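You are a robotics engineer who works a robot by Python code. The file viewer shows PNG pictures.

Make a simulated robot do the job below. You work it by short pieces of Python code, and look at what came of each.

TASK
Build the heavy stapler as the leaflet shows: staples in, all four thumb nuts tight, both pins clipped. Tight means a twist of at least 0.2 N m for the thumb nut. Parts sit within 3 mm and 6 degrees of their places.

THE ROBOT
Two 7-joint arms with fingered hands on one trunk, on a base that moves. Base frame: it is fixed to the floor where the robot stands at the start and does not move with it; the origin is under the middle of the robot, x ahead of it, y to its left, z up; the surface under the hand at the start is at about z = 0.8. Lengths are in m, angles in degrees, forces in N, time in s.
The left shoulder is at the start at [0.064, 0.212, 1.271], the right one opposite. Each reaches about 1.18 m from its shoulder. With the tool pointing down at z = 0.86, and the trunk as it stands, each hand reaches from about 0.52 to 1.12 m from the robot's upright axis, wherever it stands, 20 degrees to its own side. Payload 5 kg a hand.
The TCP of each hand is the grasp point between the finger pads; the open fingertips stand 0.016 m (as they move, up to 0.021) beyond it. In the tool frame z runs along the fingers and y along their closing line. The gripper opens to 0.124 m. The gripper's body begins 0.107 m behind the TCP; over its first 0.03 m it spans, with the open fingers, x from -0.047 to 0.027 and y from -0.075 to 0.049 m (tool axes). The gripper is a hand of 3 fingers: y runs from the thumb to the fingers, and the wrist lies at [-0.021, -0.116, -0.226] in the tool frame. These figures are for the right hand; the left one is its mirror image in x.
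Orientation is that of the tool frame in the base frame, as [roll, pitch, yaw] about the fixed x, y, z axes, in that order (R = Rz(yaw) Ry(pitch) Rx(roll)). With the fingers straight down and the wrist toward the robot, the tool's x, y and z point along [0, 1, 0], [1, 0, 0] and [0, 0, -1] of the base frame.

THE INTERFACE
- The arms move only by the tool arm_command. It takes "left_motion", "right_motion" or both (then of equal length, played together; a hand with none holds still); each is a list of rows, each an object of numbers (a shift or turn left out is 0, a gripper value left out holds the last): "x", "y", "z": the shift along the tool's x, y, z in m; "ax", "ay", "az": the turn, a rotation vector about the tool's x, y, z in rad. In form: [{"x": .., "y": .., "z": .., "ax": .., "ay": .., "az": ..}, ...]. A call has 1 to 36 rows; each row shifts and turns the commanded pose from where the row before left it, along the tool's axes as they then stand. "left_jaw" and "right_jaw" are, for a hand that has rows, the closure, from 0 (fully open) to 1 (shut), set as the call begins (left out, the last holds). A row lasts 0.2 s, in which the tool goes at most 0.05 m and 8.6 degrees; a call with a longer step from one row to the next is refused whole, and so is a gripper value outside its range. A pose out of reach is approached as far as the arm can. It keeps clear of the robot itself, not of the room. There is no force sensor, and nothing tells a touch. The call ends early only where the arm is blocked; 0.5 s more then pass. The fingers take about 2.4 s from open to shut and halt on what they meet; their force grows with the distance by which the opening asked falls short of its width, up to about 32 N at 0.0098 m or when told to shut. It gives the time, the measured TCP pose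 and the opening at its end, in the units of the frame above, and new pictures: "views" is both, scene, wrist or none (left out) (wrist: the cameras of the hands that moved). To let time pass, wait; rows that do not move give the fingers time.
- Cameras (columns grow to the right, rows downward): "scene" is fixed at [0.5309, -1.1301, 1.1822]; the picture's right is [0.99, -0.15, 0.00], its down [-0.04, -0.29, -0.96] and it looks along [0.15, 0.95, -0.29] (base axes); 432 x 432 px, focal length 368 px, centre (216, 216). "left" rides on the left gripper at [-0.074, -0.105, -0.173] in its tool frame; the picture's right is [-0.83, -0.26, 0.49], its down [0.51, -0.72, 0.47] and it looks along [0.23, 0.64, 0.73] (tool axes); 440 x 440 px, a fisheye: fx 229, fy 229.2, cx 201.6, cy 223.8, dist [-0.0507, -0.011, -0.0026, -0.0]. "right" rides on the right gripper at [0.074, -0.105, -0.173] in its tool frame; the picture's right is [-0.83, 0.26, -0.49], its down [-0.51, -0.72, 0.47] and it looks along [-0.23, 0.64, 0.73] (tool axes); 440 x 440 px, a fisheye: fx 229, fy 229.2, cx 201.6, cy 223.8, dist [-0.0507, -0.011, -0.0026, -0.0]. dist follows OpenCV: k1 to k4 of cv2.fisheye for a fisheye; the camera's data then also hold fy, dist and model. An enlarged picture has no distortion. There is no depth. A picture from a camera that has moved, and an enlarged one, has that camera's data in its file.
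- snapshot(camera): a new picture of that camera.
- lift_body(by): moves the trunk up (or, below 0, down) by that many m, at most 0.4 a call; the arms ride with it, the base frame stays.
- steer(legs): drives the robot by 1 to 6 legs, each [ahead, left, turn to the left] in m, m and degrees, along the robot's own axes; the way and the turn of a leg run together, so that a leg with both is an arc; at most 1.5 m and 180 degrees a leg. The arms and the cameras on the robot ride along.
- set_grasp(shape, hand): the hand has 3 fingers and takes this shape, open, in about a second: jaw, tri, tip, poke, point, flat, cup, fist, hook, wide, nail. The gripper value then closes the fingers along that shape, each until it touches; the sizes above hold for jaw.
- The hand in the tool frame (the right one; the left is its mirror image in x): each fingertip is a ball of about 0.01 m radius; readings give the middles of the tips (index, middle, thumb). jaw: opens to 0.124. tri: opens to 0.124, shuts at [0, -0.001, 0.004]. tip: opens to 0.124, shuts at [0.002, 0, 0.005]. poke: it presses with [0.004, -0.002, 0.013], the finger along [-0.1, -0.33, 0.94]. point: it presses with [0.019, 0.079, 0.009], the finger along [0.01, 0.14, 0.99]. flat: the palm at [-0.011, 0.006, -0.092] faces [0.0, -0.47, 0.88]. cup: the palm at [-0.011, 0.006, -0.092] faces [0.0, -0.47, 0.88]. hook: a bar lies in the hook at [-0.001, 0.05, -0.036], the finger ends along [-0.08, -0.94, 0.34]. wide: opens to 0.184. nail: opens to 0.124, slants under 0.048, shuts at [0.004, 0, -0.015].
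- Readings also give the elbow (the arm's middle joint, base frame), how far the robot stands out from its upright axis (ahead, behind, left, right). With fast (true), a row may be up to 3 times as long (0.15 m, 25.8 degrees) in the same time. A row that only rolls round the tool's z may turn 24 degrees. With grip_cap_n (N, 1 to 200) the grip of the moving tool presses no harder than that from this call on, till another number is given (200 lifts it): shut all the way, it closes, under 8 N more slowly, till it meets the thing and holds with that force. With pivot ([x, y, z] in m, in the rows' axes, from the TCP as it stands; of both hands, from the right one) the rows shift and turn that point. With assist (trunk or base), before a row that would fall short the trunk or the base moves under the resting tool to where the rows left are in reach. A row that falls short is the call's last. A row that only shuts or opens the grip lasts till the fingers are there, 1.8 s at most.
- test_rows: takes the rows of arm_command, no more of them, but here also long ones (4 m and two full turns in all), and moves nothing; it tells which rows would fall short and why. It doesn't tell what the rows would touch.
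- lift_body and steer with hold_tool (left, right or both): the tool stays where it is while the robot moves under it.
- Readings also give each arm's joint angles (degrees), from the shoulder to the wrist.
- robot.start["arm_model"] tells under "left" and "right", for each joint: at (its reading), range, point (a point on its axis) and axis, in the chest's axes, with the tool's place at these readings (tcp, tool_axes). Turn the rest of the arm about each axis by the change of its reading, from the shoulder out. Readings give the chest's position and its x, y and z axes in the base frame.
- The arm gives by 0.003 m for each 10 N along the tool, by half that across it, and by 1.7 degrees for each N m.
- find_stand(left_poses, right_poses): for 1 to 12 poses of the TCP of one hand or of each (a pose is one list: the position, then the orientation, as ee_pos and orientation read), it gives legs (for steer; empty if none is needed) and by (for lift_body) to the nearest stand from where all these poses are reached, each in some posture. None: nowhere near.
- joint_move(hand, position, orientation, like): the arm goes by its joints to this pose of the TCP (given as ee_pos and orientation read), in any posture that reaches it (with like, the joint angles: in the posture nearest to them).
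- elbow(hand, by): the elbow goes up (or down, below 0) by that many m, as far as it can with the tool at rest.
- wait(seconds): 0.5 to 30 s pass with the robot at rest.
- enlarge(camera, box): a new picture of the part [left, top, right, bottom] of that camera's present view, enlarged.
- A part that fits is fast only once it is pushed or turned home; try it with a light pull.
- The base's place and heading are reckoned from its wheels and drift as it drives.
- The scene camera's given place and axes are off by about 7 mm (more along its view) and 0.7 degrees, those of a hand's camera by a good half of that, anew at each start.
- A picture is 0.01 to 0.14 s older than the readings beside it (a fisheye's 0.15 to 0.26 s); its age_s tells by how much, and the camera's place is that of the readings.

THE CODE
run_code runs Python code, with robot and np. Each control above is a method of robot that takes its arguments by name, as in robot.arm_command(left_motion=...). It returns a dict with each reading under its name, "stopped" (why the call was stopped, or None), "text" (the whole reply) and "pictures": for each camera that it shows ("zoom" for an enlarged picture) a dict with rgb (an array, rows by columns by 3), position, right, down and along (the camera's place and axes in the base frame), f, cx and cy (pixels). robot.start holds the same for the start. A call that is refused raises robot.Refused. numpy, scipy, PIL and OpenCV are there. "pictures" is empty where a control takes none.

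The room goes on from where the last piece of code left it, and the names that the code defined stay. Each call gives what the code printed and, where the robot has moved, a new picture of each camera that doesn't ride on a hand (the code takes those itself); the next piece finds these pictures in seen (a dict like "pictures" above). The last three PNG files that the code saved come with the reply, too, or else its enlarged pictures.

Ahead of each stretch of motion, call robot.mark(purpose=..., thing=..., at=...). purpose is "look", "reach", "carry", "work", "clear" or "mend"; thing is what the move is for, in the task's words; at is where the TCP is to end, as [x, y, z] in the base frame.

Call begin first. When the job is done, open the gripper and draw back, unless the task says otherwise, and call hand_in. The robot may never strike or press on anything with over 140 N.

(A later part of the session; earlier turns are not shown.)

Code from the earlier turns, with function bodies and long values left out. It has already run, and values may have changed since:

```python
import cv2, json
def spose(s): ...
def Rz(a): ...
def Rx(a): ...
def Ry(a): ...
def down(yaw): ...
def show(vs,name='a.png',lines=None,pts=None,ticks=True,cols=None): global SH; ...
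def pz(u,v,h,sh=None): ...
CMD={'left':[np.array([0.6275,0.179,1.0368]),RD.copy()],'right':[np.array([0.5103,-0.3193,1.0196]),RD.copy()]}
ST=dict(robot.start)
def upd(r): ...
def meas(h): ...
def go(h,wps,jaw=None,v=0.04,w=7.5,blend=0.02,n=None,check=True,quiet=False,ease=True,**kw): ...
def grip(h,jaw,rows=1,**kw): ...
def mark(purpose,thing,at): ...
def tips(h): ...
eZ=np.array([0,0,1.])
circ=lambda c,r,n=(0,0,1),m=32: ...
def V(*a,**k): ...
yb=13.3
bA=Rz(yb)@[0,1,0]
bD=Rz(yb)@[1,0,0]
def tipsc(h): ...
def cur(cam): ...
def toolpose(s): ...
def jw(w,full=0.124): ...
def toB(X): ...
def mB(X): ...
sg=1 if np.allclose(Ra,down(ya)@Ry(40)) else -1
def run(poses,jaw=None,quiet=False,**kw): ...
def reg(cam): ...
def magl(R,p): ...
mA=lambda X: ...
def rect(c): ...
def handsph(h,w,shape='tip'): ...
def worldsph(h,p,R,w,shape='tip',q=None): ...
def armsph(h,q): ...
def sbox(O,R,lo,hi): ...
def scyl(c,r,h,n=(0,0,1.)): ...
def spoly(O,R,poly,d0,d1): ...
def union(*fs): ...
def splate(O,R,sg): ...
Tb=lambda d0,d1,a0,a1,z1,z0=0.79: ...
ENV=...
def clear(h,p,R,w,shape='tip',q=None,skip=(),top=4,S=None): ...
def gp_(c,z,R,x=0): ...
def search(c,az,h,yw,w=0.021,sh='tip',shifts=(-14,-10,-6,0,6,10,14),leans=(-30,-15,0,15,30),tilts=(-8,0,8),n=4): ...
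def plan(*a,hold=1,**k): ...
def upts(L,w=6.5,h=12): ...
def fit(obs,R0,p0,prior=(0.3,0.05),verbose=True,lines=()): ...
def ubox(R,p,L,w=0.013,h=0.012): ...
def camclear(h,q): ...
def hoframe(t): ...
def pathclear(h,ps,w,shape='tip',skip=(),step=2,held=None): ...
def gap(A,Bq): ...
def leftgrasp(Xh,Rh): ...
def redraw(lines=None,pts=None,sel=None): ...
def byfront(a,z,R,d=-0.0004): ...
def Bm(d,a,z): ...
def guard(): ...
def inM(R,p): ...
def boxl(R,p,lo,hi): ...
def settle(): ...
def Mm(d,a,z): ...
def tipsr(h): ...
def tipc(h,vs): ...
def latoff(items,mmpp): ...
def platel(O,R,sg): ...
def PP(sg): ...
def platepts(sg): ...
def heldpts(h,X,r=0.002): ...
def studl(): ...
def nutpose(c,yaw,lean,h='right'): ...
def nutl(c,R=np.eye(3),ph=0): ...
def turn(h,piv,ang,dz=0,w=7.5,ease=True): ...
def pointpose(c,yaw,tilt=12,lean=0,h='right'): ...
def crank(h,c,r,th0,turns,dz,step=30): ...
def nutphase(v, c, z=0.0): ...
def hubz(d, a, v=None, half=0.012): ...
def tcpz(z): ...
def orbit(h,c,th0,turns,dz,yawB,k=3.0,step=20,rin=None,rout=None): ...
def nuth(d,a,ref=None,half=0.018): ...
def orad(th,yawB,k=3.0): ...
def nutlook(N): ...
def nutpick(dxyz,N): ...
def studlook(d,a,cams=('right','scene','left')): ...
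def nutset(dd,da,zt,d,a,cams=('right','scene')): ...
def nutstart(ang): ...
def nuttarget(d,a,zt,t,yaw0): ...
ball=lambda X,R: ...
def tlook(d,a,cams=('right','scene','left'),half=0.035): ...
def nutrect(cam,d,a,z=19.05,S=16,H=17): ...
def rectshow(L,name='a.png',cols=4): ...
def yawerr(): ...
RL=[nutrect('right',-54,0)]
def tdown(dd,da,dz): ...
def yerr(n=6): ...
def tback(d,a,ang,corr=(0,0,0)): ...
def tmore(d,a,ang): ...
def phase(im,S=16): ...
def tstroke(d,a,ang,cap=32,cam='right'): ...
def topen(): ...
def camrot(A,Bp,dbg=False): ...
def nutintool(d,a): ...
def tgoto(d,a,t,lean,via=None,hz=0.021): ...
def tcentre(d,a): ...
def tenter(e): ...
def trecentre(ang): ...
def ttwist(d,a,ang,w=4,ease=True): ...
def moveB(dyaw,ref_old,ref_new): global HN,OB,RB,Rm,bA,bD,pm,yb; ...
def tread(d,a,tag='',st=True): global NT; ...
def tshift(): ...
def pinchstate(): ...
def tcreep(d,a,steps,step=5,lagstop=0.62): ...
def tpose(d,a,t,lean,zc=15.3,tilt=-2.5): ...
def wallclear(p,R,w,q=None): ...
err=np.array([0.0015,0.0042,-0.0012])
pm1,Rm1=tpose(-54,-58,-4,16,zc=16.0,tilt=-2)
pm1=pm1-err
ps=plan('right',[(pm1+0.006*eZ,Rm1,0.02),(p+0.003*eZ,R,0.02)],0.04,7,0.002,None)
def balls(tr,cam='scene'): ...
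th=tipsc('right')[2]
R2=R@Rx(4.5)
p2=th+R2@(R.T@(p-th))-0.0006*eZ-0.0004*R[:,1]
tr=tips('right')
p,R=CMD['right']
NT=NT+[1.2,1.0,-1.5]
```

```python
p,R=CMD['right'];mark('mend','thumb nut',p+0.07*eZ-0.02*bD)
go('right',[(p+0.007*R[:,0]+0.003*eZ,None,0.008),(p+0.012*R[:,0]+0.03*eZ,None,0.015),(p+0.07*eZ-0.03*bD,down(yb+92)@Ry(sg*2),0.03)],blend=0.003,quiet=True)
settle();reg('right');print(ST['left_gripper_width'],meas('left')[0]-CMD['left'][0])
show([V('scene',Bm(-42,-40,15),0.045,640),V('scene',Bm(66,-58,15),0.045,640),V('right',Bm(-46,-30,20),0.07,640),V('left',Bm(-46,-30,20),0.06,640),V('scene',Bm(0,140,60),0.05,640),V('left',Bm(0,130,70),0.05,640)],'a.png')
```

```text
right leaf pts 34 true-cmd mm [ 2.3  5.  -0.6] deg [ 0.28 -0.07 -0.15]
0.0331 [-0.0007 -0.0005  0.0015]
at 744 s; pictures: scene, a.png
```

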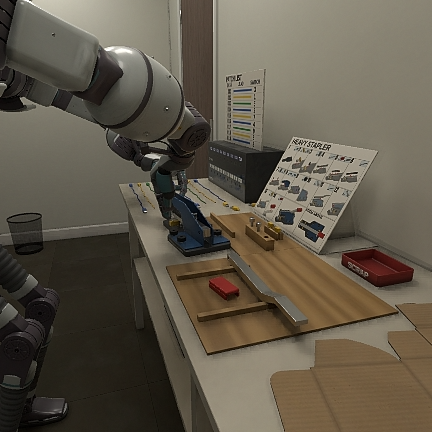

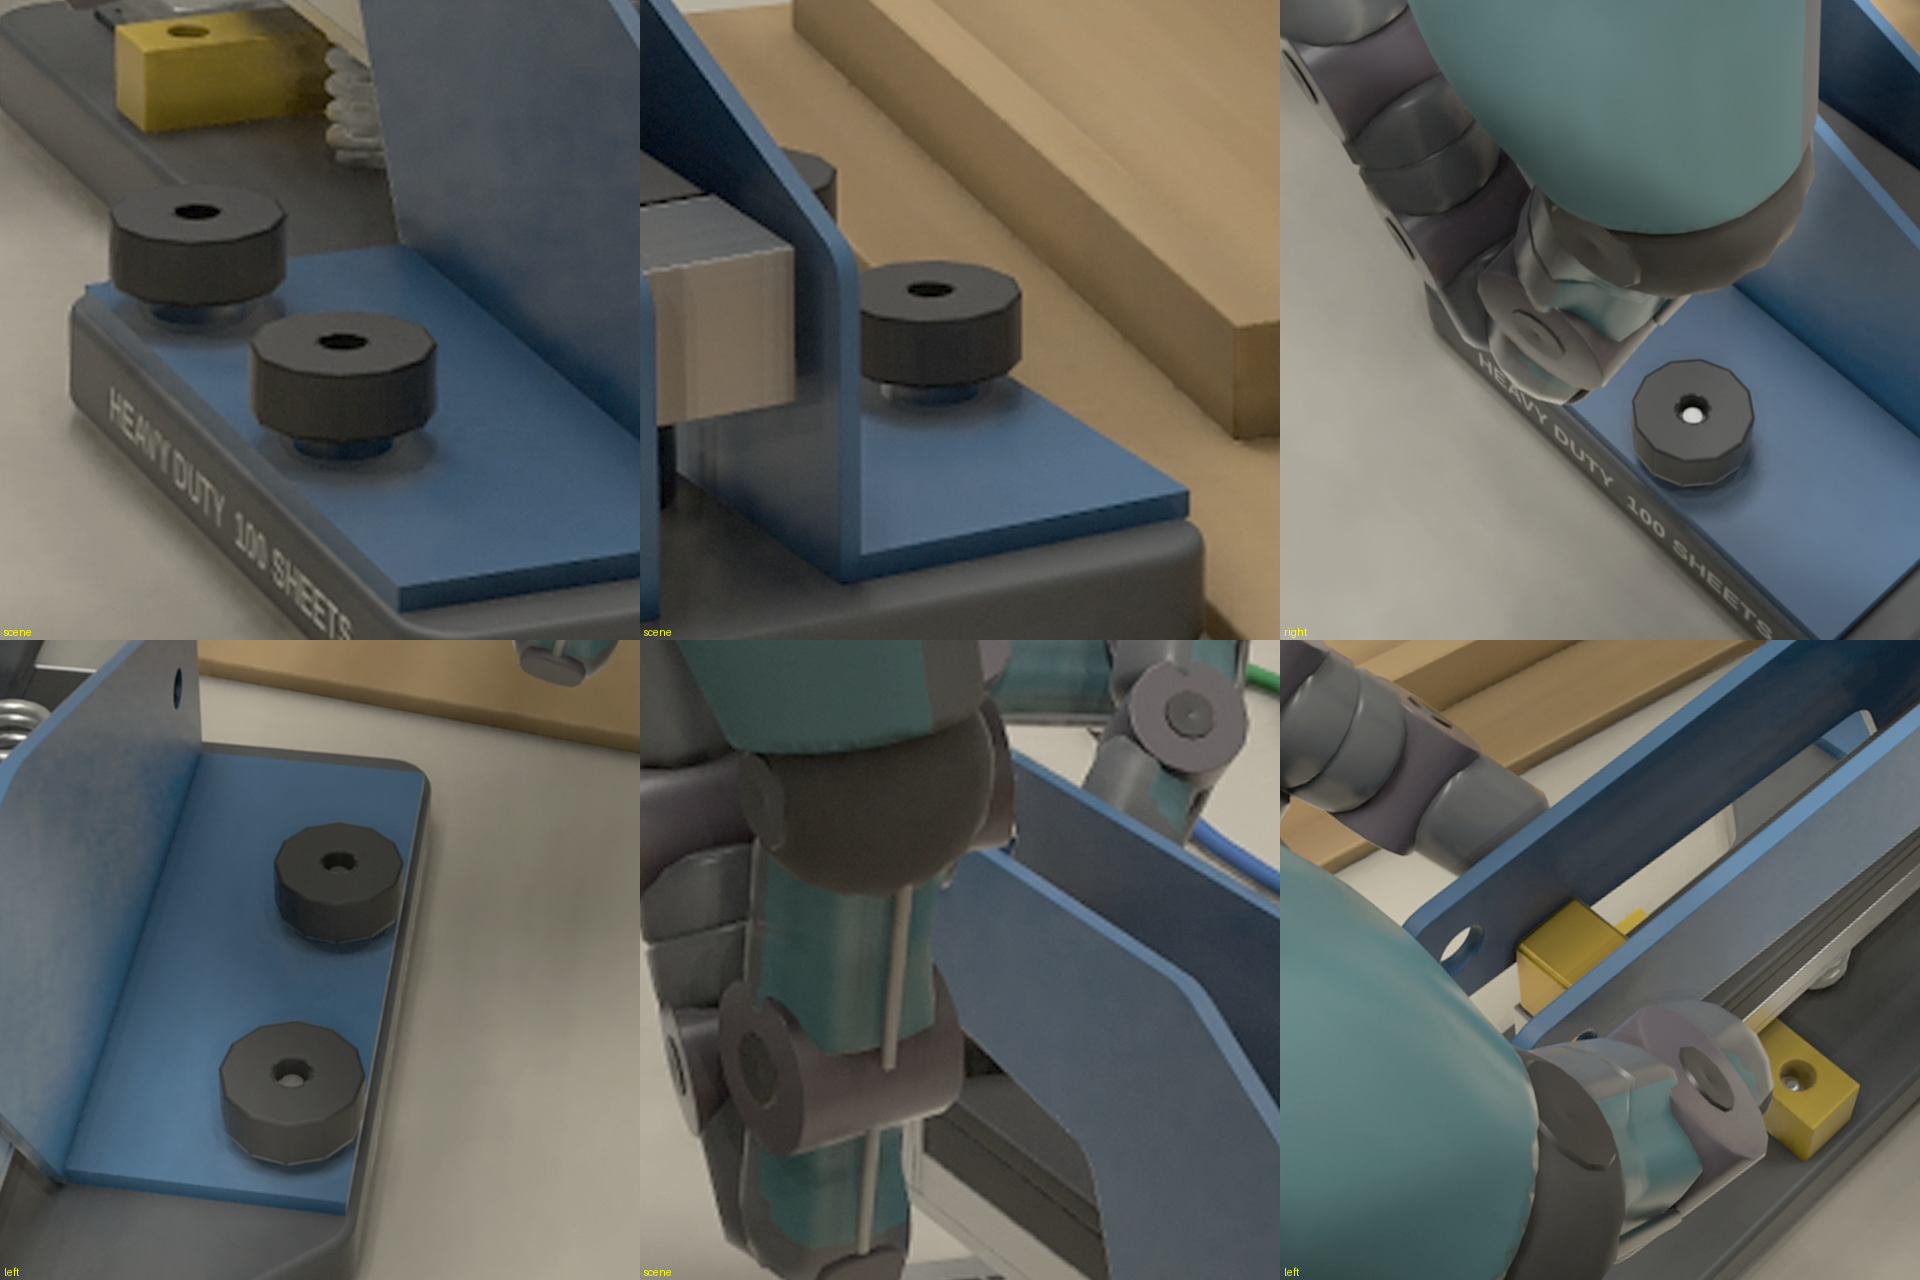

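```python
def fitB(obs):
    """obs: list of ((d,a,z) nominal, (u,v)) in the shown picture; fits a planar move of the stapler"""
    A_=np.array([o[0][:2] for o in obs],float);Bq=np.array([toB(pz(*o[1],Bm(0,0,o[0][2])[2]))[:2]*1000 for o in obs])
    ca,cb=A_.mean(0),Bq.mean(0);H=(A_-ca).T@(Bq-cb);ang=np.degrees(np.arctan2(H[0,1]-H[1,0],H[0,0]+H[1,1]))
    res=(A_-ca)@Rz(ang)[:2,:2].T+cb-Bq;print('turn',round(ang,2),'shift',(cb-ca).round(1),'res',res.round(1).tolist())
    return ang,(*ca,0),(*cb,0)
fb=fitB([((-54,-58,19.0),(343,341)),((-54,0,18.8),(197,211)),((54.2,-58,19.05),(930,289)),((-66,-109.9,4.2),(399,588)),((66.6,-110.3,4.2),(1188,490)),((-54,-58,19.0),(1693,408)),((-66,14.5,4.2),(85,286))])
moveB(*fb);print(OB,yb)
print([nuth(d,a)[1:] for d,a in[(-54,0),(-54,-58),(54.2,-58)]])
upd(robot.set_grasp(shape='tri',hand='right'));print(ST['right_fingertips'],ST['right_gripper_width'])
show([V('scene',Bm(-54,-40,15),0.045,640),V('scene',Bm(54,-58,15),0.045,640)],'a.png',lines=nutl(Bm(-54,-58,19.05))+nutl(Bm(-54,0,18.8))+nutl(Bm(54.2,-58,19.05))+nutl(Bm(54.2,0,19.05)))
```

```text
turn 2.46 shift [ 8.5 -0. ] res [[-0.1, -0.0], [-0.4, -0.7], [-0.1, 0.1], [0.6, 0.7], [-0.3, -0.3], [0.1, 0.3], [0.1, -0.0]]
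[ 0.6062 -0.1346  0.8183] 18.932476870697464
[(17.9, 20.0), (17.8, 20.0), (17.85, 19.85)]
[[0.0109, 0.0669, 0.0064], [-0.0123, 0.0597, 0.0049], [0.0001, -0.0667, 0.0045]] 0.1124
at 747 s; pictures: scene, a.png
```

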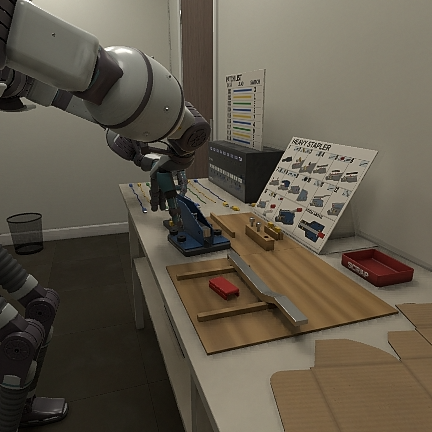

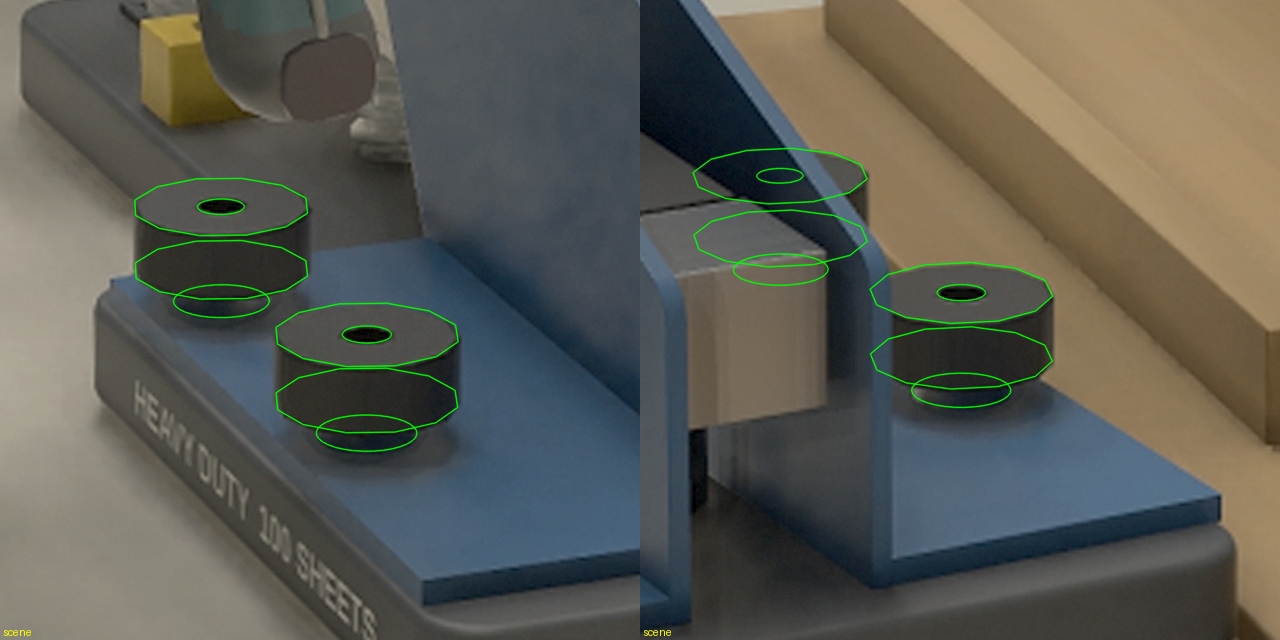

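```python
print('base corner to board',[round(1000*float(ENV[k](Bm(70,-115,-14)[None])[0]),1) for k in('boardL','boardR')])
def tpose3(d,a,t,lean=0,zc=16.5,tilt=1.0,c=(-0.0005,0.001,0.0042)):
    R=down(yb+90+t)@Ry(sg*lean)@Rx(tilt);return Bm(d,a,zc)-R@np.array(c),R
ERR=np.array([0.0019,0.0042,-0.001])
p,R=tpose3(-54,-58,18,1);p=p-ERR
mark('reach','thumb nut',p)
ps=plan('right',[(p+0.045*eZ-0.012*bD,R,0.006),(p+0.018*eZ,R,0.008)],0.02,4,0.01,None);print(len(ps))
_=pathclear('right',ps,0.036,shape='jaw',step=1)
run({'right':ps},{'right':jw(0.036)},grip_cap_n=28)
settle();reg('right');print(ST['right_fingertips'],ST['right_gripper_width'])
tr=tipsr('right');print([mB(x) for x in tr])
def balls(tr,cam='scene'):
    o=spose(cur(cam))[1];return [circ(x,r,(x-o)/np.linalg.norm(x-o)) for x,r in zip(tr,(0.009,0.009,0.0105))]
show([V('scene',Bm(-52,-62,26),0.04,800,g=0.7),V('right',Bm(-54,-58,24),0.05,800,g=0.7)],'a.png',lines=nutl(Bm(-54,-58,18.95))+balls(tr),pts=tr)
```

```text
base corner to board [-1.9, 72.5]
12
right 12 rows; ik err 0.0 end q [ 91.  56. -82. 104. 111. -76. -86.] cam 18 [('nutA', (11.5, 10)), ('nutB', (15.6, 10)), ('plateA', (18.4, 10))]
right t=751.1 cmd [ 0.5722 -0.2123  0.858 ] meas-cmd mm [ 1.1  3.1 -2.3] deg [ 0.14 -0.02 -0.03] w 0.0351 q [116.8, 53.4, -117.0, 103.8, 125.7, -61.2, -94.8]
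right leaf pts 20 true-cmd mm [ 0.9  4.6 -1. ] deg [ 0.19 -0.09 -0.19]
[[0.012, 0.0265, 0.0048], [-0.0119, 0.0267, 0.0055], [0.0005, -0.0291, 0.004]] 0.0351
[array([-74.5, -36.9,  33.2]), array([-51.8, -29.4,  33. ]), array([-46.6, -86.3,  35.1])]
at 752 s; pictures: scene, a.png
```

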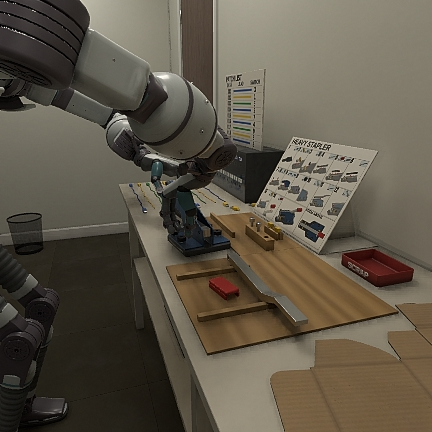

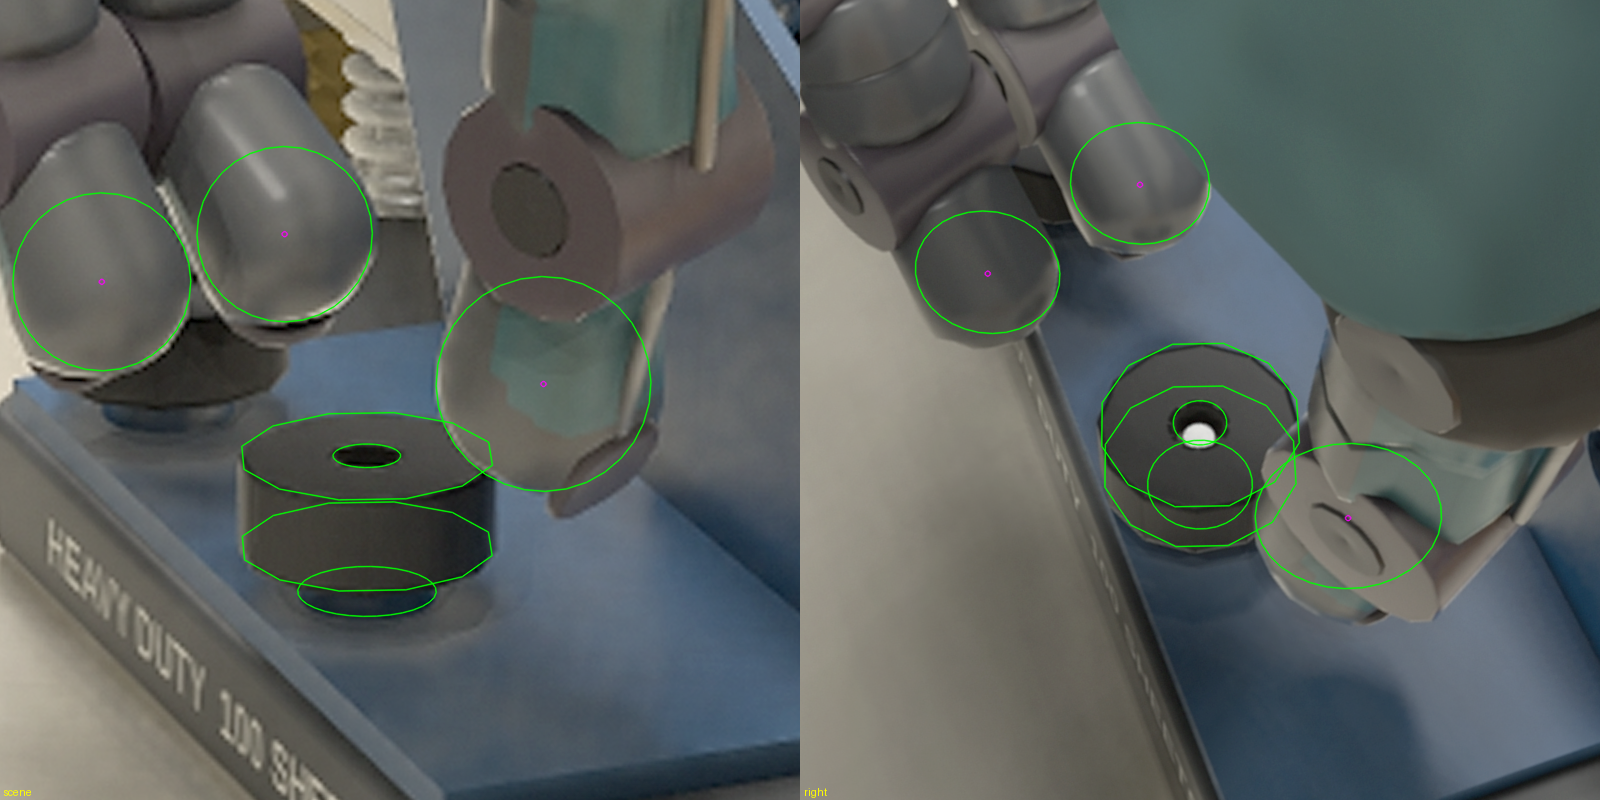

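```python
p,R=CMD['right'];th=tipsc('right')[2];R2=R@Rx(-1.6);p2=th+R2@(R.T@(p-th))+(1.6*bD-0.6*bA)/1000
go('right',[(p2-0.004*eZ,R2,0.005),(p2-0.018*eZ,R2,0.006)],blend=0.001,quiet=True)
def tread(d,a,tag='',st=True):
    global NT
    if st: settle()
    im=nutrect('right',d,a);RL.append(im);f=np.array(ST['right_fingertips'])*1000;ph=phase(im)
    p,R=toolpose(cur('right'));X=Bm(d+ph[1][0]/16,a-ph[1][1]/16,16);NT=((X-p)@R*1000)
    t=(np.degrees(np.arctan2(CMD['right'][1][1,1],CMD['right'][1][0,1]))-yb-90)
    print(tag,'t %.0f'%t,'phase',ph[0],ph[2],'tips',f.round(1).tolist(),'rot',yawerr(),'shift(tool)',((meas('right')[0]-CMD['right'][0])@R*1000).round(1),'nut(tool)',NT.round(1))
    return ph[0]
tread(-54,-58,'open')
grip('right',1,grip_cap_n=28,quiet=True);tread(-54,-58,'shut')
tr=tips('right')
show([V('scene',Bm(-52,-62,16),0.035,800,g=0.7),V('right',Bm(-54,-58,18),0.04,800,g=0.7)],'a.png',lines=nutl(Bm(-54,-58,18.95)),pts=tr)
```

```text
open t 18 phase 7.0 -134 tips [[12.0, 26.5, 4.8], [-11.9, 26.7, 5.5], [-0.3, -28.6, 2.5]] rot [ 0.28 -0.04 -0.13] shift(tool) [-5.1  1.4  1.1] nut(tool) [1.5 0.8 5.5]
shut t 18 phase 8.8 -97 tips [[13.5, 16.5, 5.2], [-12.7, 15.6, 4.1], [0.0, -18.0, 2.2]] rot [ 0.3   0.1  -0.03] shift(tool) [-3.1  1.8  2.8] nut(tool) [1.  0.9 5.2]
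at 755 s; pictures: scene, a.png
```

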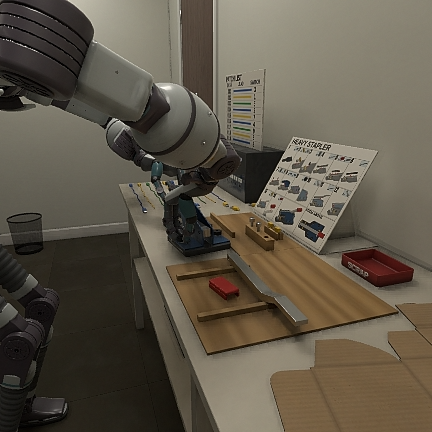

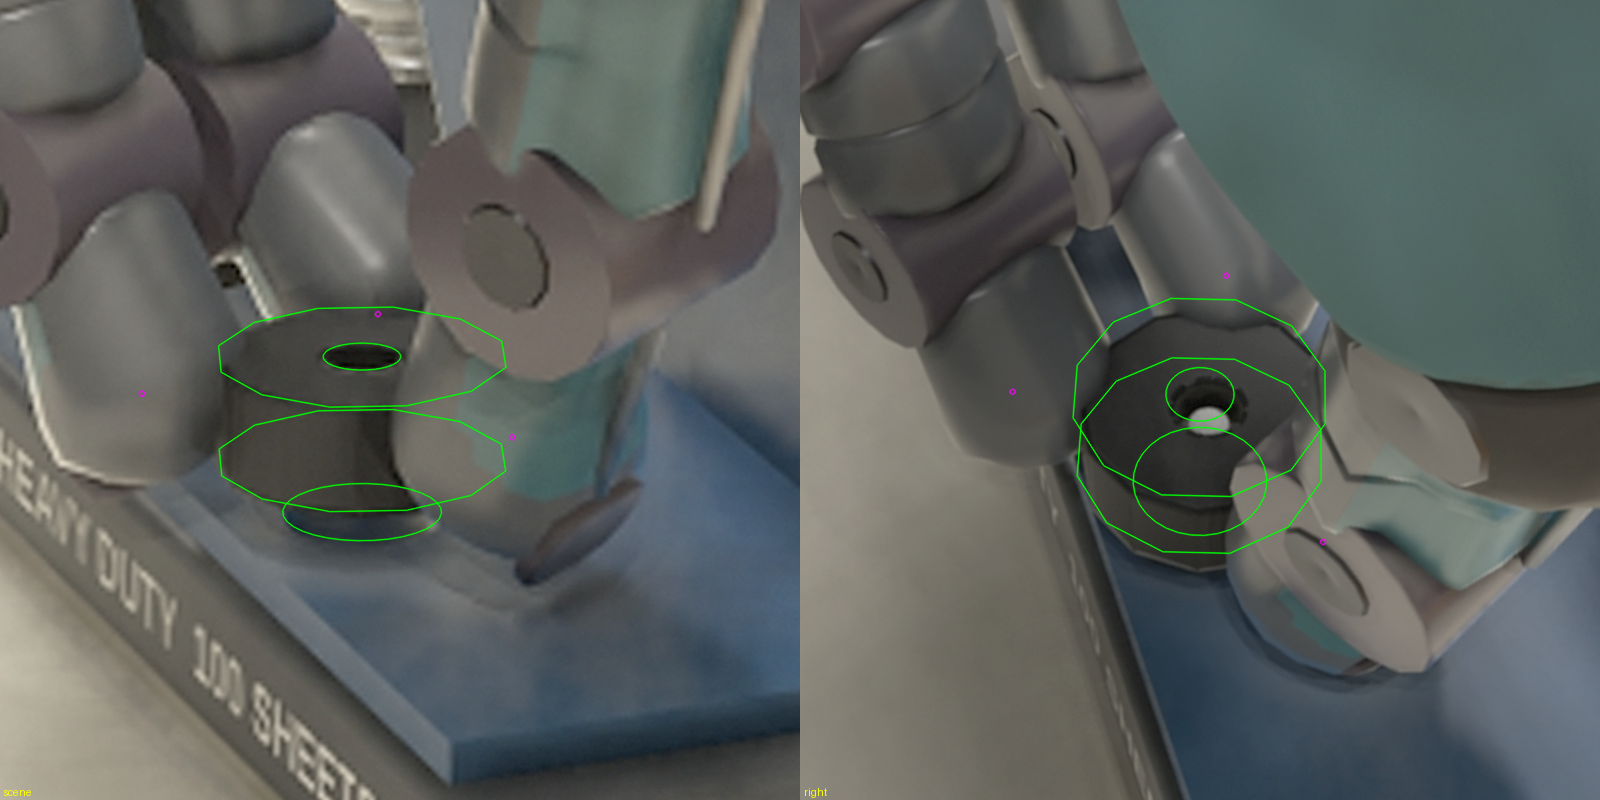

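```python
def tcreep(d,a,steps,step=8,lagstop=0.9):
    f0=np.array(ST['right_fingertips'])*1000;y0=yawerr()[2];piv=CMD['right'][0]+CMD['right'][1]@(NT/1000);mark('work','thumb nut',CMD['right'][0])
    for i in range(steps):
        run({'right':turn('right',piv,-step,w=step/2+0.01,ease=False)},quiet=True);tread(d,a,'step')
        f=np.array(ST['right_fingertips'])*1000;dev=np.abs(f-f0)[:,:2].max();lag=yawerr()[2]-y0;print('   finger give %.1f lag %.2f'%(dev,lag))
        if dev>4.5 or lag>lagstop: break
tcreep(-54,-58,3)
rectshow([cv2.resize(x,(400,400)) for x in RL[-4:]],'a.png',cols=4)
```

```text
step t 10 phase 5.3 -96 tips [[13.4, 17.1, 4.7], [-12.8, 15.4, 3.6], [-0.7, -17.9, 2.7]] rot [0.44 0.24 0.38] shift(tool) [-2.6  2.   2.2] nut(tool) [0.4 1.8 5.6]
   finger give 0.7 lag 0.41
step t 2 phase 24.3 -97 tips [[13.3, 16.5, 5.6], [-13.3, 15.6, 4.4], [-0.8, -19.0, 3.3]] rot [0.06 0.13 0.37] shift(tool) [-3.8  3.4  1.9] nut(tool) [1.3 0.8 4.4]
   finger give 1.0 lag 0.40
step t -6 phase 19.2 -97 tips [[13.3, 16.5, 5.6], [-13.3, 15.6, 4.4], [-0.8, -19.0, 3.3]] rot [-0.   -0.    0.17] shift(tool) [-3.   4.1  1.5] nut(tool) [1.2 0.4 4.5]
   finger give 1.0 lag 0.20
at 759 s; pictures: scene, a.png
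```

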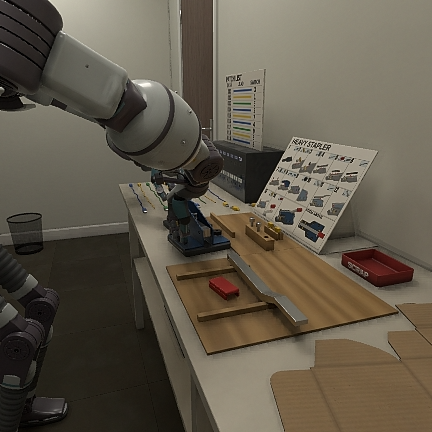

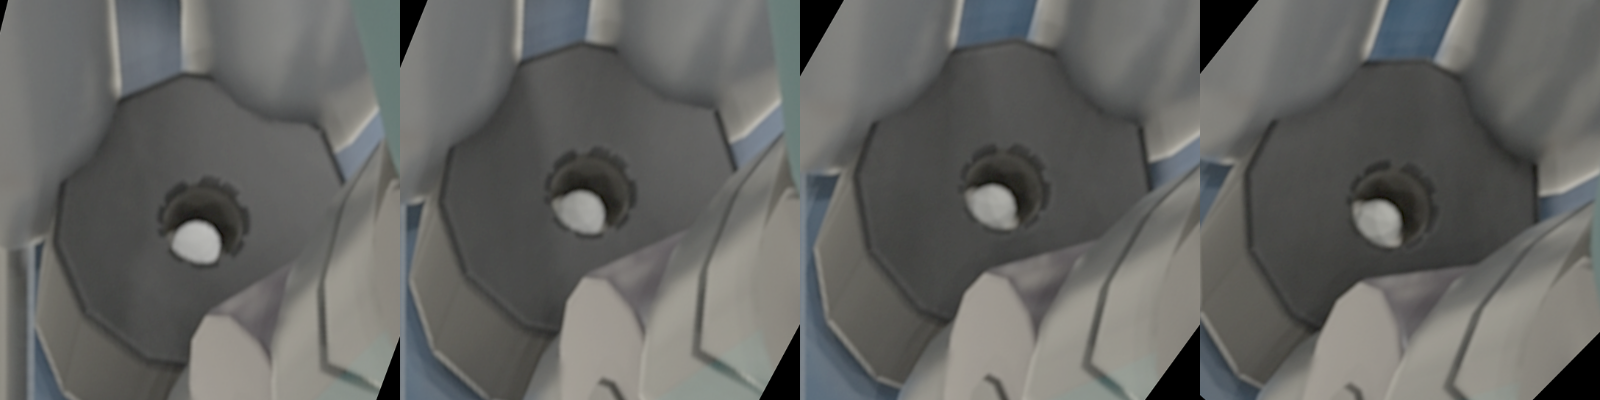

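```python
WANT=np.array([0.2,1.0,4.8])
def tnow(): return np.degrees(np.arctan2(CMD['right'][1][1,1],CMD['right'][1][0,1]))-yb-90
def tquiet(d,a):
    global NT
    settle();im=nutrect('right',d,a);RL.append(im);ph=phase(im)
    p,R=toolpose(cur('right'));X=Bm(d+ph[1][0]/16,a-ph[1][1]/16,16);NT=((X-p)@R*1000);return ph[0]
def ratchet(d,a,t0,halves=2,step=14,cap=28):
    grip('right',jw(0.034),quiet=True);pho=tquiet(d,a);yo=yawerr()[2]
    p,R=CMD['right'];piv=p+R@NT/1000;ps=turn('right',piv,t0-tnow(),w=8);n=len(ps);e=(NT-WANT)*[0.7,0.7,0.3]/1000
    run({'right':[(q+Q@e*(i+1)/n,Q) for i,(q,Q) in enumerate(ps)]},quiet=True)
    return bite(d,a,halves,step,cap,(pho,yo))
def bite(d,a,halves=2,step=14,cap=28,prev=None):
    grip('right',1,grip_cap_n=cap,quiet=True);ph0=tquiet(d,a);f0=np.array(ST['right_fingertips'])*1000;y0=yawerr()[2]
    print('open phase/yaw',prev,'| shut t %.0f'%tnow(),'phase',ph0,'yaw',y0,'nut(tool)',NT.round(1),f0.round(1).tolist())
    piv=CMD['right'][0]+CMD['right'][1]@(NT/1000);mark('work','thumb nut',CMD['right'][0]);tot=0
    for i in range(halves):
        run({'right':turn('right',piv,-step,w=5,ease=False)},quiet=True);ph=tquiet(d,a)
        f=np.array(ST['right_fingertips'])*1000;dev=np.abs(f-f0)[:,:2].max();turned=(ph0-ph+7)%30-7;ph0=ph;tot+=turned
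        print('   hand %d nut %.1f'%(step,turned),'finger give %.1f'%dev,(f-f0)[:,0].round(1),'yaw',yawerr(),'nut(tool)',NT.round(1))
        if dev>4.5 or (i+1)*step-tot>11: return False
    return True
for k in range(2):
    if not ratchet(-54,-58,21): break
rectshow([cv2.resize(x,(400,400)) for x in RL[-4:]],'a.png',cols=4)
```

```text
open phase/yaw (np.float64(17.4), np.float64(-0.23)) | shut t 21 phase 13.1 yaw -0.32 nut(tool) [-1.2  0.9  5. ] [[11.2, 14.6, 4.5], [-12.4, 19.2, 4.0], [0.9, -17.5, 3.4]]
   hand 14 nut -4.2 finger give 2.2 [ 1.6  0.  -2.2] yaw [-0.09  0.18 -0.02] nut(tool) [-1.7  2.1  4.4]
at 767 s; pictures: scene, a.png
```

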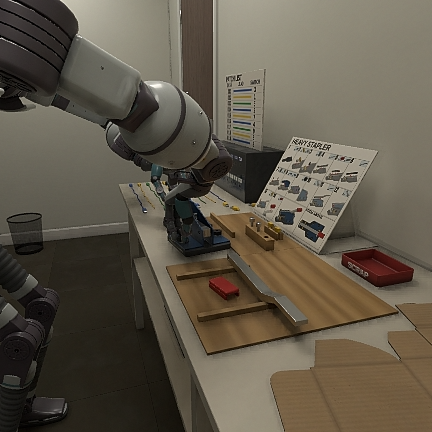

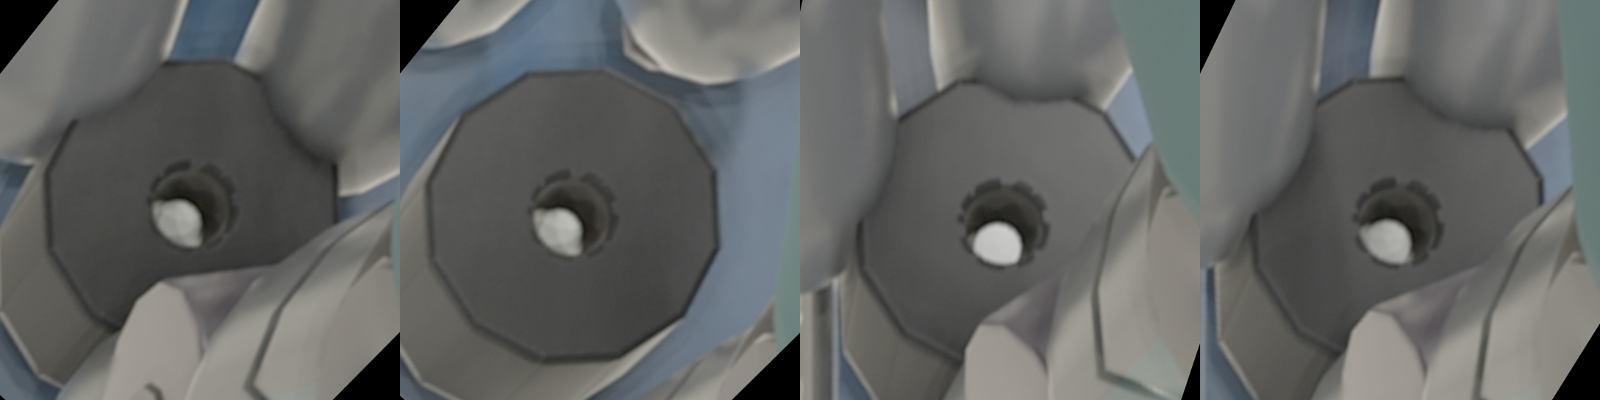

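```python
tcreep(-54,-58,2,step=7)
rectshow([cv2.resize(x,(400,400)) for x in RL[-3:]],'a.png',cols=4)
```

```text
step t 0 phase 17.2 -84 tips [[12.8, 13.5, 3.8], [-12.4, 19.2, 4.0], [-3.5, -17.3, 2.0]] rot [0.28 0.1  0.38] shift(tool) [-0.5  2.7  1.6] nut(tool) [-2.4  2.4  4.8]
   finger give 2.2 lag 0.40
step t -7 phase 8.1 -80 tips [[12.8, 13.5, 3.8], [-12.7, 18.5, 3.3], [-1.9, -17.5, 1.8]] rot [0.11 0.43 0.28] shift(tool) [-0.8  2.9  1.3] nut(tool) [-2.   2.9  5.9]
   finger give 1.0 lag 0.30
at 769 s; pictures: scene, a.png
```

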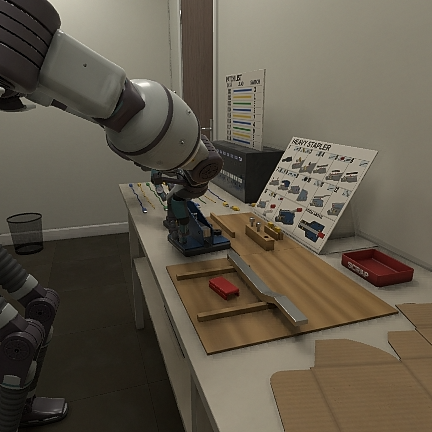

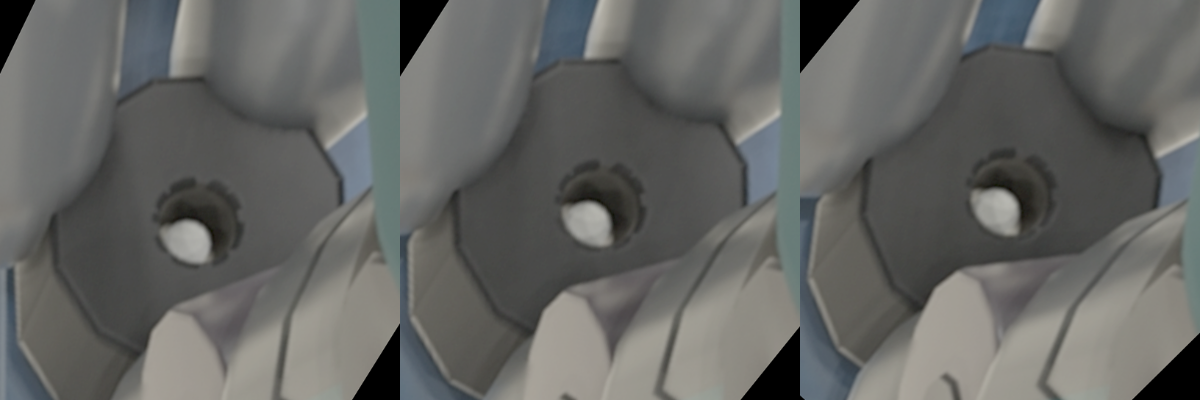

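```python
A_,B_=topen();tread(-54,-58,'open')
rectshow([cv2.resize(x,(400,400)) for x in RL[-2:]],'a.png',cols=4)
```

```text
spring-back [0.11 0.43 0.28] [-0.02  0.1  -0.02] cam (array([ 0.05, -0.16, -0.37]), array([-0.4,  1. ,  0.9]), 253, array([0.008, 0.006, 0.006]), np.float64(0.43)) [0.0122, 0.0277, 0.0054] [-0.0008, -0.0283, 0.0039]
open t -7 phase 7.2 -139 tips [[12.2, 27.7, 5.4], [-10.9, 26.6, 4.7], [-0.8, -28.3, 3.9]] rot [-0.02  0.1  -0.02] shift(tool) [-3.5  4.   0.7] nut(tool) [-0.5  1.9  6.2]
at 772 s; pictures: scene, a.png
```

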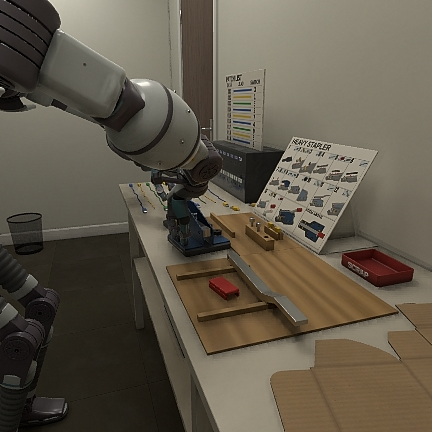

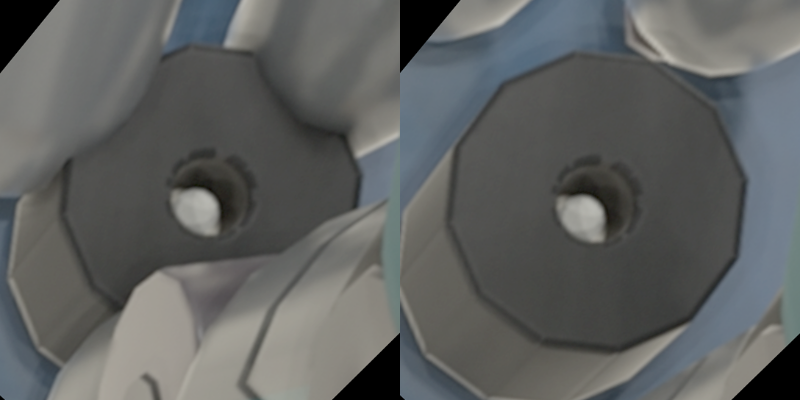

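```python
def fullstroke(d,a,t0,t1,cap=32,back=True):
    ph0=tquiet(d,a) if not back else PH[0]
    if back:
        p,R=CMD['right'];piv=p+R@NT/1000;ps=turn('right',piv,t0-tnow(),w=8);n=len(ps);e=(NT-WANT)*[0.7,0.7,0.5]/1000
        run({'right':[(q+Q@e*(i+1)/n,Q) for i,(q,Q) in enumerate(ps)]},quiet=True)
    grip('right',1,grip_cap_n=cap,quiet=True);f0=np.array(ST['right_fingertips'])*1000;y0=yawerr()[2];t0=tnow()
    c=np.array([(f0[0][0]+f0[1][0])/4+f0[2][0]/2,(f0[0][1]+f0[1][1])/4+f0[2][1]/2+2.2,4.5])
    piv=CMD['right'][0]+CMD['right'][1]@(c/1000);mark('work','thumb nut',CMD['right'][0])
    run({'right':turn('right',piv,t1-t0,w=4.2,ease=False)},quiet=True);php=tquiet(d,a);nt=NT.copy()
    f=np.array(ST['right_fingertips'])*1000;y1=yawerr()[2];A=robot.snapshot(camera='right')['pictures']['right']
    grip('right',jw(0.034),quiet=True);ph=tquiet(d,a);sb=camrot(A,robot.snapshot(camera='right')['pictures']['right'])
    turned=(ph0-ph+3)%30-3;PH[0]=ph
    print('hand %.0f nut %.1f'%(t0-t1,turned),'| phases',ph0,php,ph,'| tips',f0.round(1).tolist(),'give',(f-f0).round(1).tolist(),'| yaw',y0,y1,yawerr()[2],'spring-back',sb[:2],'| nut(tool)',nt.round(1),NT.round(1))
    return turned,np.abs(f-f0).max(),sb[0][2]
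PH=[7.2]
r_=fullstroke(-54,-58,23,-8)
rectshow([cv2.resize(x,(400,400)) for x in RL[-3:]],'a.png',cols=4)
```

```text
hand 31 nut -1.3 | phases 7.2 9.7 8.5 | tips [[12.5, 15.2, 5.2], [-12.2, 17.2, 3.6], [1.5, -17.7, 2.1]] give [[-0.2, -5.4, -1.5], [-0.1, -2.2, 0.1], [-7.8, 2.6, -0.2]] | yaw -0.32 0.18 -0.02 spring-back (array([-0.03, -0.1 , -0.21]), array([0.2, 1.9, 1.1])) | nut(tool) [-2.   1.6  4.7] [-0.7  0.1  5.6]
at 780 s; pictures: scene, a.png
```

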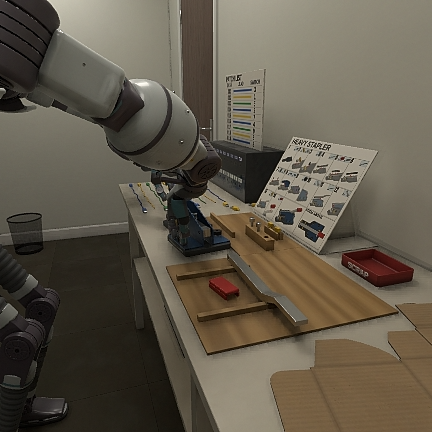

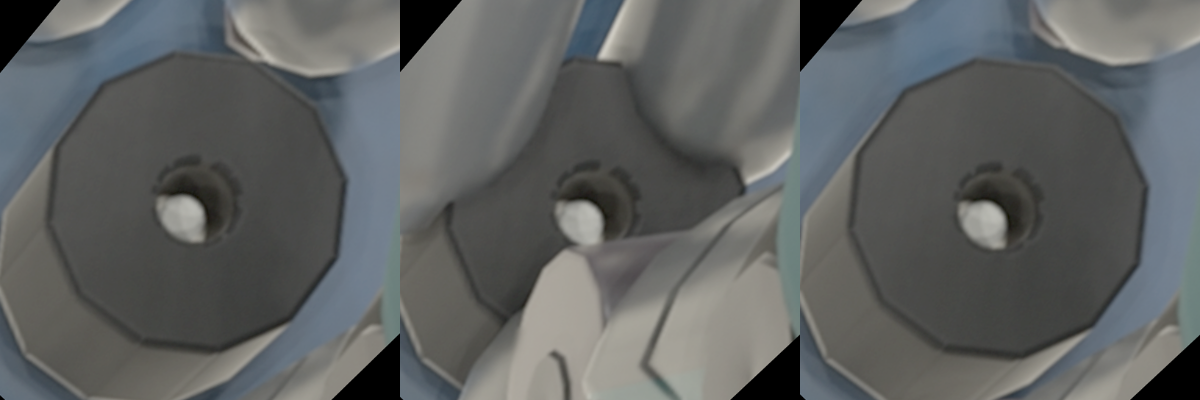

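```python
p0,R0=CMD['right'];ERR=meas('right')[0]-p0;print(ERR);ERR=np.array([0.002,0.004,-0.001])
CJ=(-0.0032,0.0012,0.0045);WANT=np.array(CJ)*1000
p,R=tpose3(-54,-58,21,1.5,zc=16.2,tilt=-0.6,c=CJ);p=p-ERR
pl,Rl=tpose3(-66,-58,10,1.5,zc=46,tilt=-0.6,c=CJ)
mark('reach','thumb nut',p)
go('right',[(p0+0.02*eZ,None,0.015),(pl,Rl,0.02)],blend=0.004,quiet=True)
print(clear('right',pl,Rl,0.124,'jaw'))
upd(robot.set_grasp(shape='jaw',hand='right'))
ps=plan('right',[(p+0.026*eZ-0.006*bD,R,0.002)],0.002,1.6,0.0,None,hold=0);print(len(ps))
ps=[(CMD['right'][0]+(p+0.026*eZ-0.004*bD-CMD['right'][0])*s,Rz(11*s)@Rl) for s in np.linspace(0,1,10)[1:]**2]
run({'right':ps},{'right':jw(0.036)},grip_cap_n=32,quiet=True)
go('right',[(p+0.018*eZ,R,0.008),(p+0.005*eZ,R,0.008)],blend=0.002,quiet=True)
tread(-54,-58,'open');reg('right');tr=tipsr('right');print([mB(x) for x in tr],[mB(x) for x in tips('right')])
show([V('scene',Bm(-52,-62,18),0.035,800,g=0.7),V('right',Bm(-54,-58,20),0.045,800,g=0.7)],'a.png',lines=nutl(Bm(-54,-58,18.95))+balls(tr),pts=tr)
```

```text
[-0.0001  0.0049 -0.0017]
[(18.8, 'nutB'), (24.8, 'base'), (34.6, 'plateA'), (42.4, 'mag')]
9
open t 21 phase 7.7 -138 tips [[8.6, 26.7, 5.2], [-16.7, 28.4, 5.2], [0.0, -29.1, 4.2]] rot [ 0.2  -0.09 -0.23] shift(tool) [-4.2  1.5  1. ] nut(tool) [-0.9 -1.2  9.1]
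right leaf pts 18 true-cmd mm [ 2.2  4.8 -1.5] deg [ 0.22  0.04 -0.21]
[array([-73.6, -37.6,  20. ]), array([-50.5, -27. ,  20.7]), array([-45.8, -86.7,  20.5])] [array([-73.8, -38.6,  20.6]), array([-50.8, -28. ,  21.4]), array([-46. , -87.7,  21.2])]
at 786 s; pictures: scene, a.png
```

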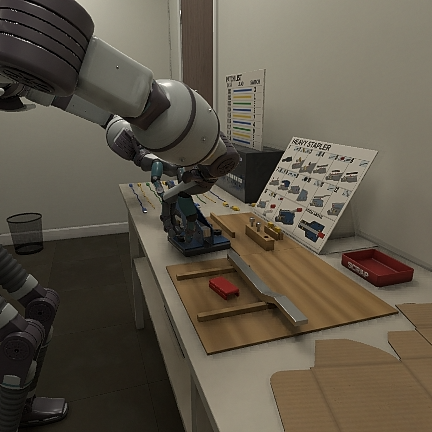

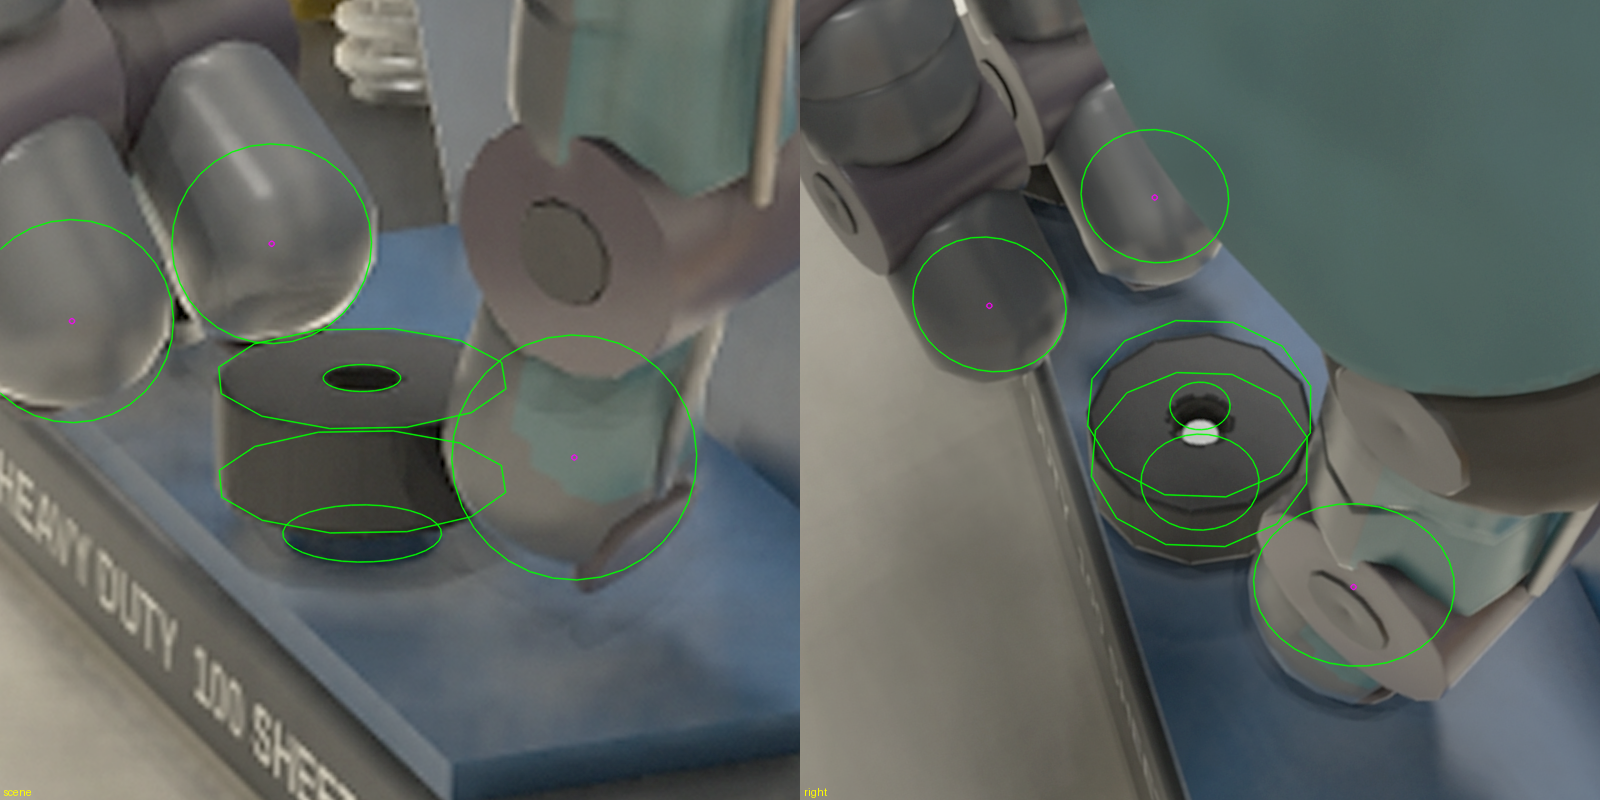

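```python
p,R=CMD['right'];go('right',[(p+R@np.array([0.002,-0.0015,0])-0.005*eZ,None,0.004)],blend=0,quiet=True)
grip('right',1,grip_cap_n=32,quiet=True);tread(-54,-58,'shut')
tr=tips('right');show([V('scene',Bm(-52,-62,18),0.035,640,g=0.7),V('right',Bm(-54,-58,20),0.045,640,g=0.7)],'b.png',lines=nutl(Bm(-54,-58,18.95)),pts=tr)
def tcreep(d,a,steps,step=8,lagstop=1.2):
    f0=np.array(ST['right_fingertips'])*1000;y0=yawerr()[2];piv=CMD['right'][0]+CMD['right'][1]@(NT/1000);mark('work','thumb nut',CMD['right'][0])
    for i in range(steps):
        run({'right':turn('right',piv,-step,w=step/2+0.01,ease=False)},quiet=True);tread(d,a,'step')
        f=np.array(ST['right_fingertips'])*1000;dev=np.abs(f-f0)[:,:2].max();lag=yawerr()[2]-y0;print('   finger give %.1f lag %.2f'%(dev,lag))
        if dev>6 or lag>lagstop: break
tcreep(-54,-58,3,step=10)
rectshow([cv2.resize(x,(400,400)) for x in RL[-4:]],'a.png',cols=4)
```

```text
shut t 21 phase 27.3 -46 tips [[7.5, 9.4, 3.0], [-17.1, 14.5, 5.8], [7.2, -4.2, 0.3]] rot [ 0.09  0.2  -0.03] shift(tool) [1.5 3.8 1. ] nut(tool) [-14.   -0.1   5.5]
step t 11 phase 13.3 -47 tips [[11.9, 10.0, 4.1], [-16.7, 9.8, 5.5], [10.9, 2.3, -2.4]] rot [0.21 0.24 0.28] shift(tool) [-1.6  7.5  1.2] nut(tool) [-6.  -4.2  4.8]
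   finger give 6.5 lag 0.31
at 791 s; pictures: scene, b.png, a.png
```

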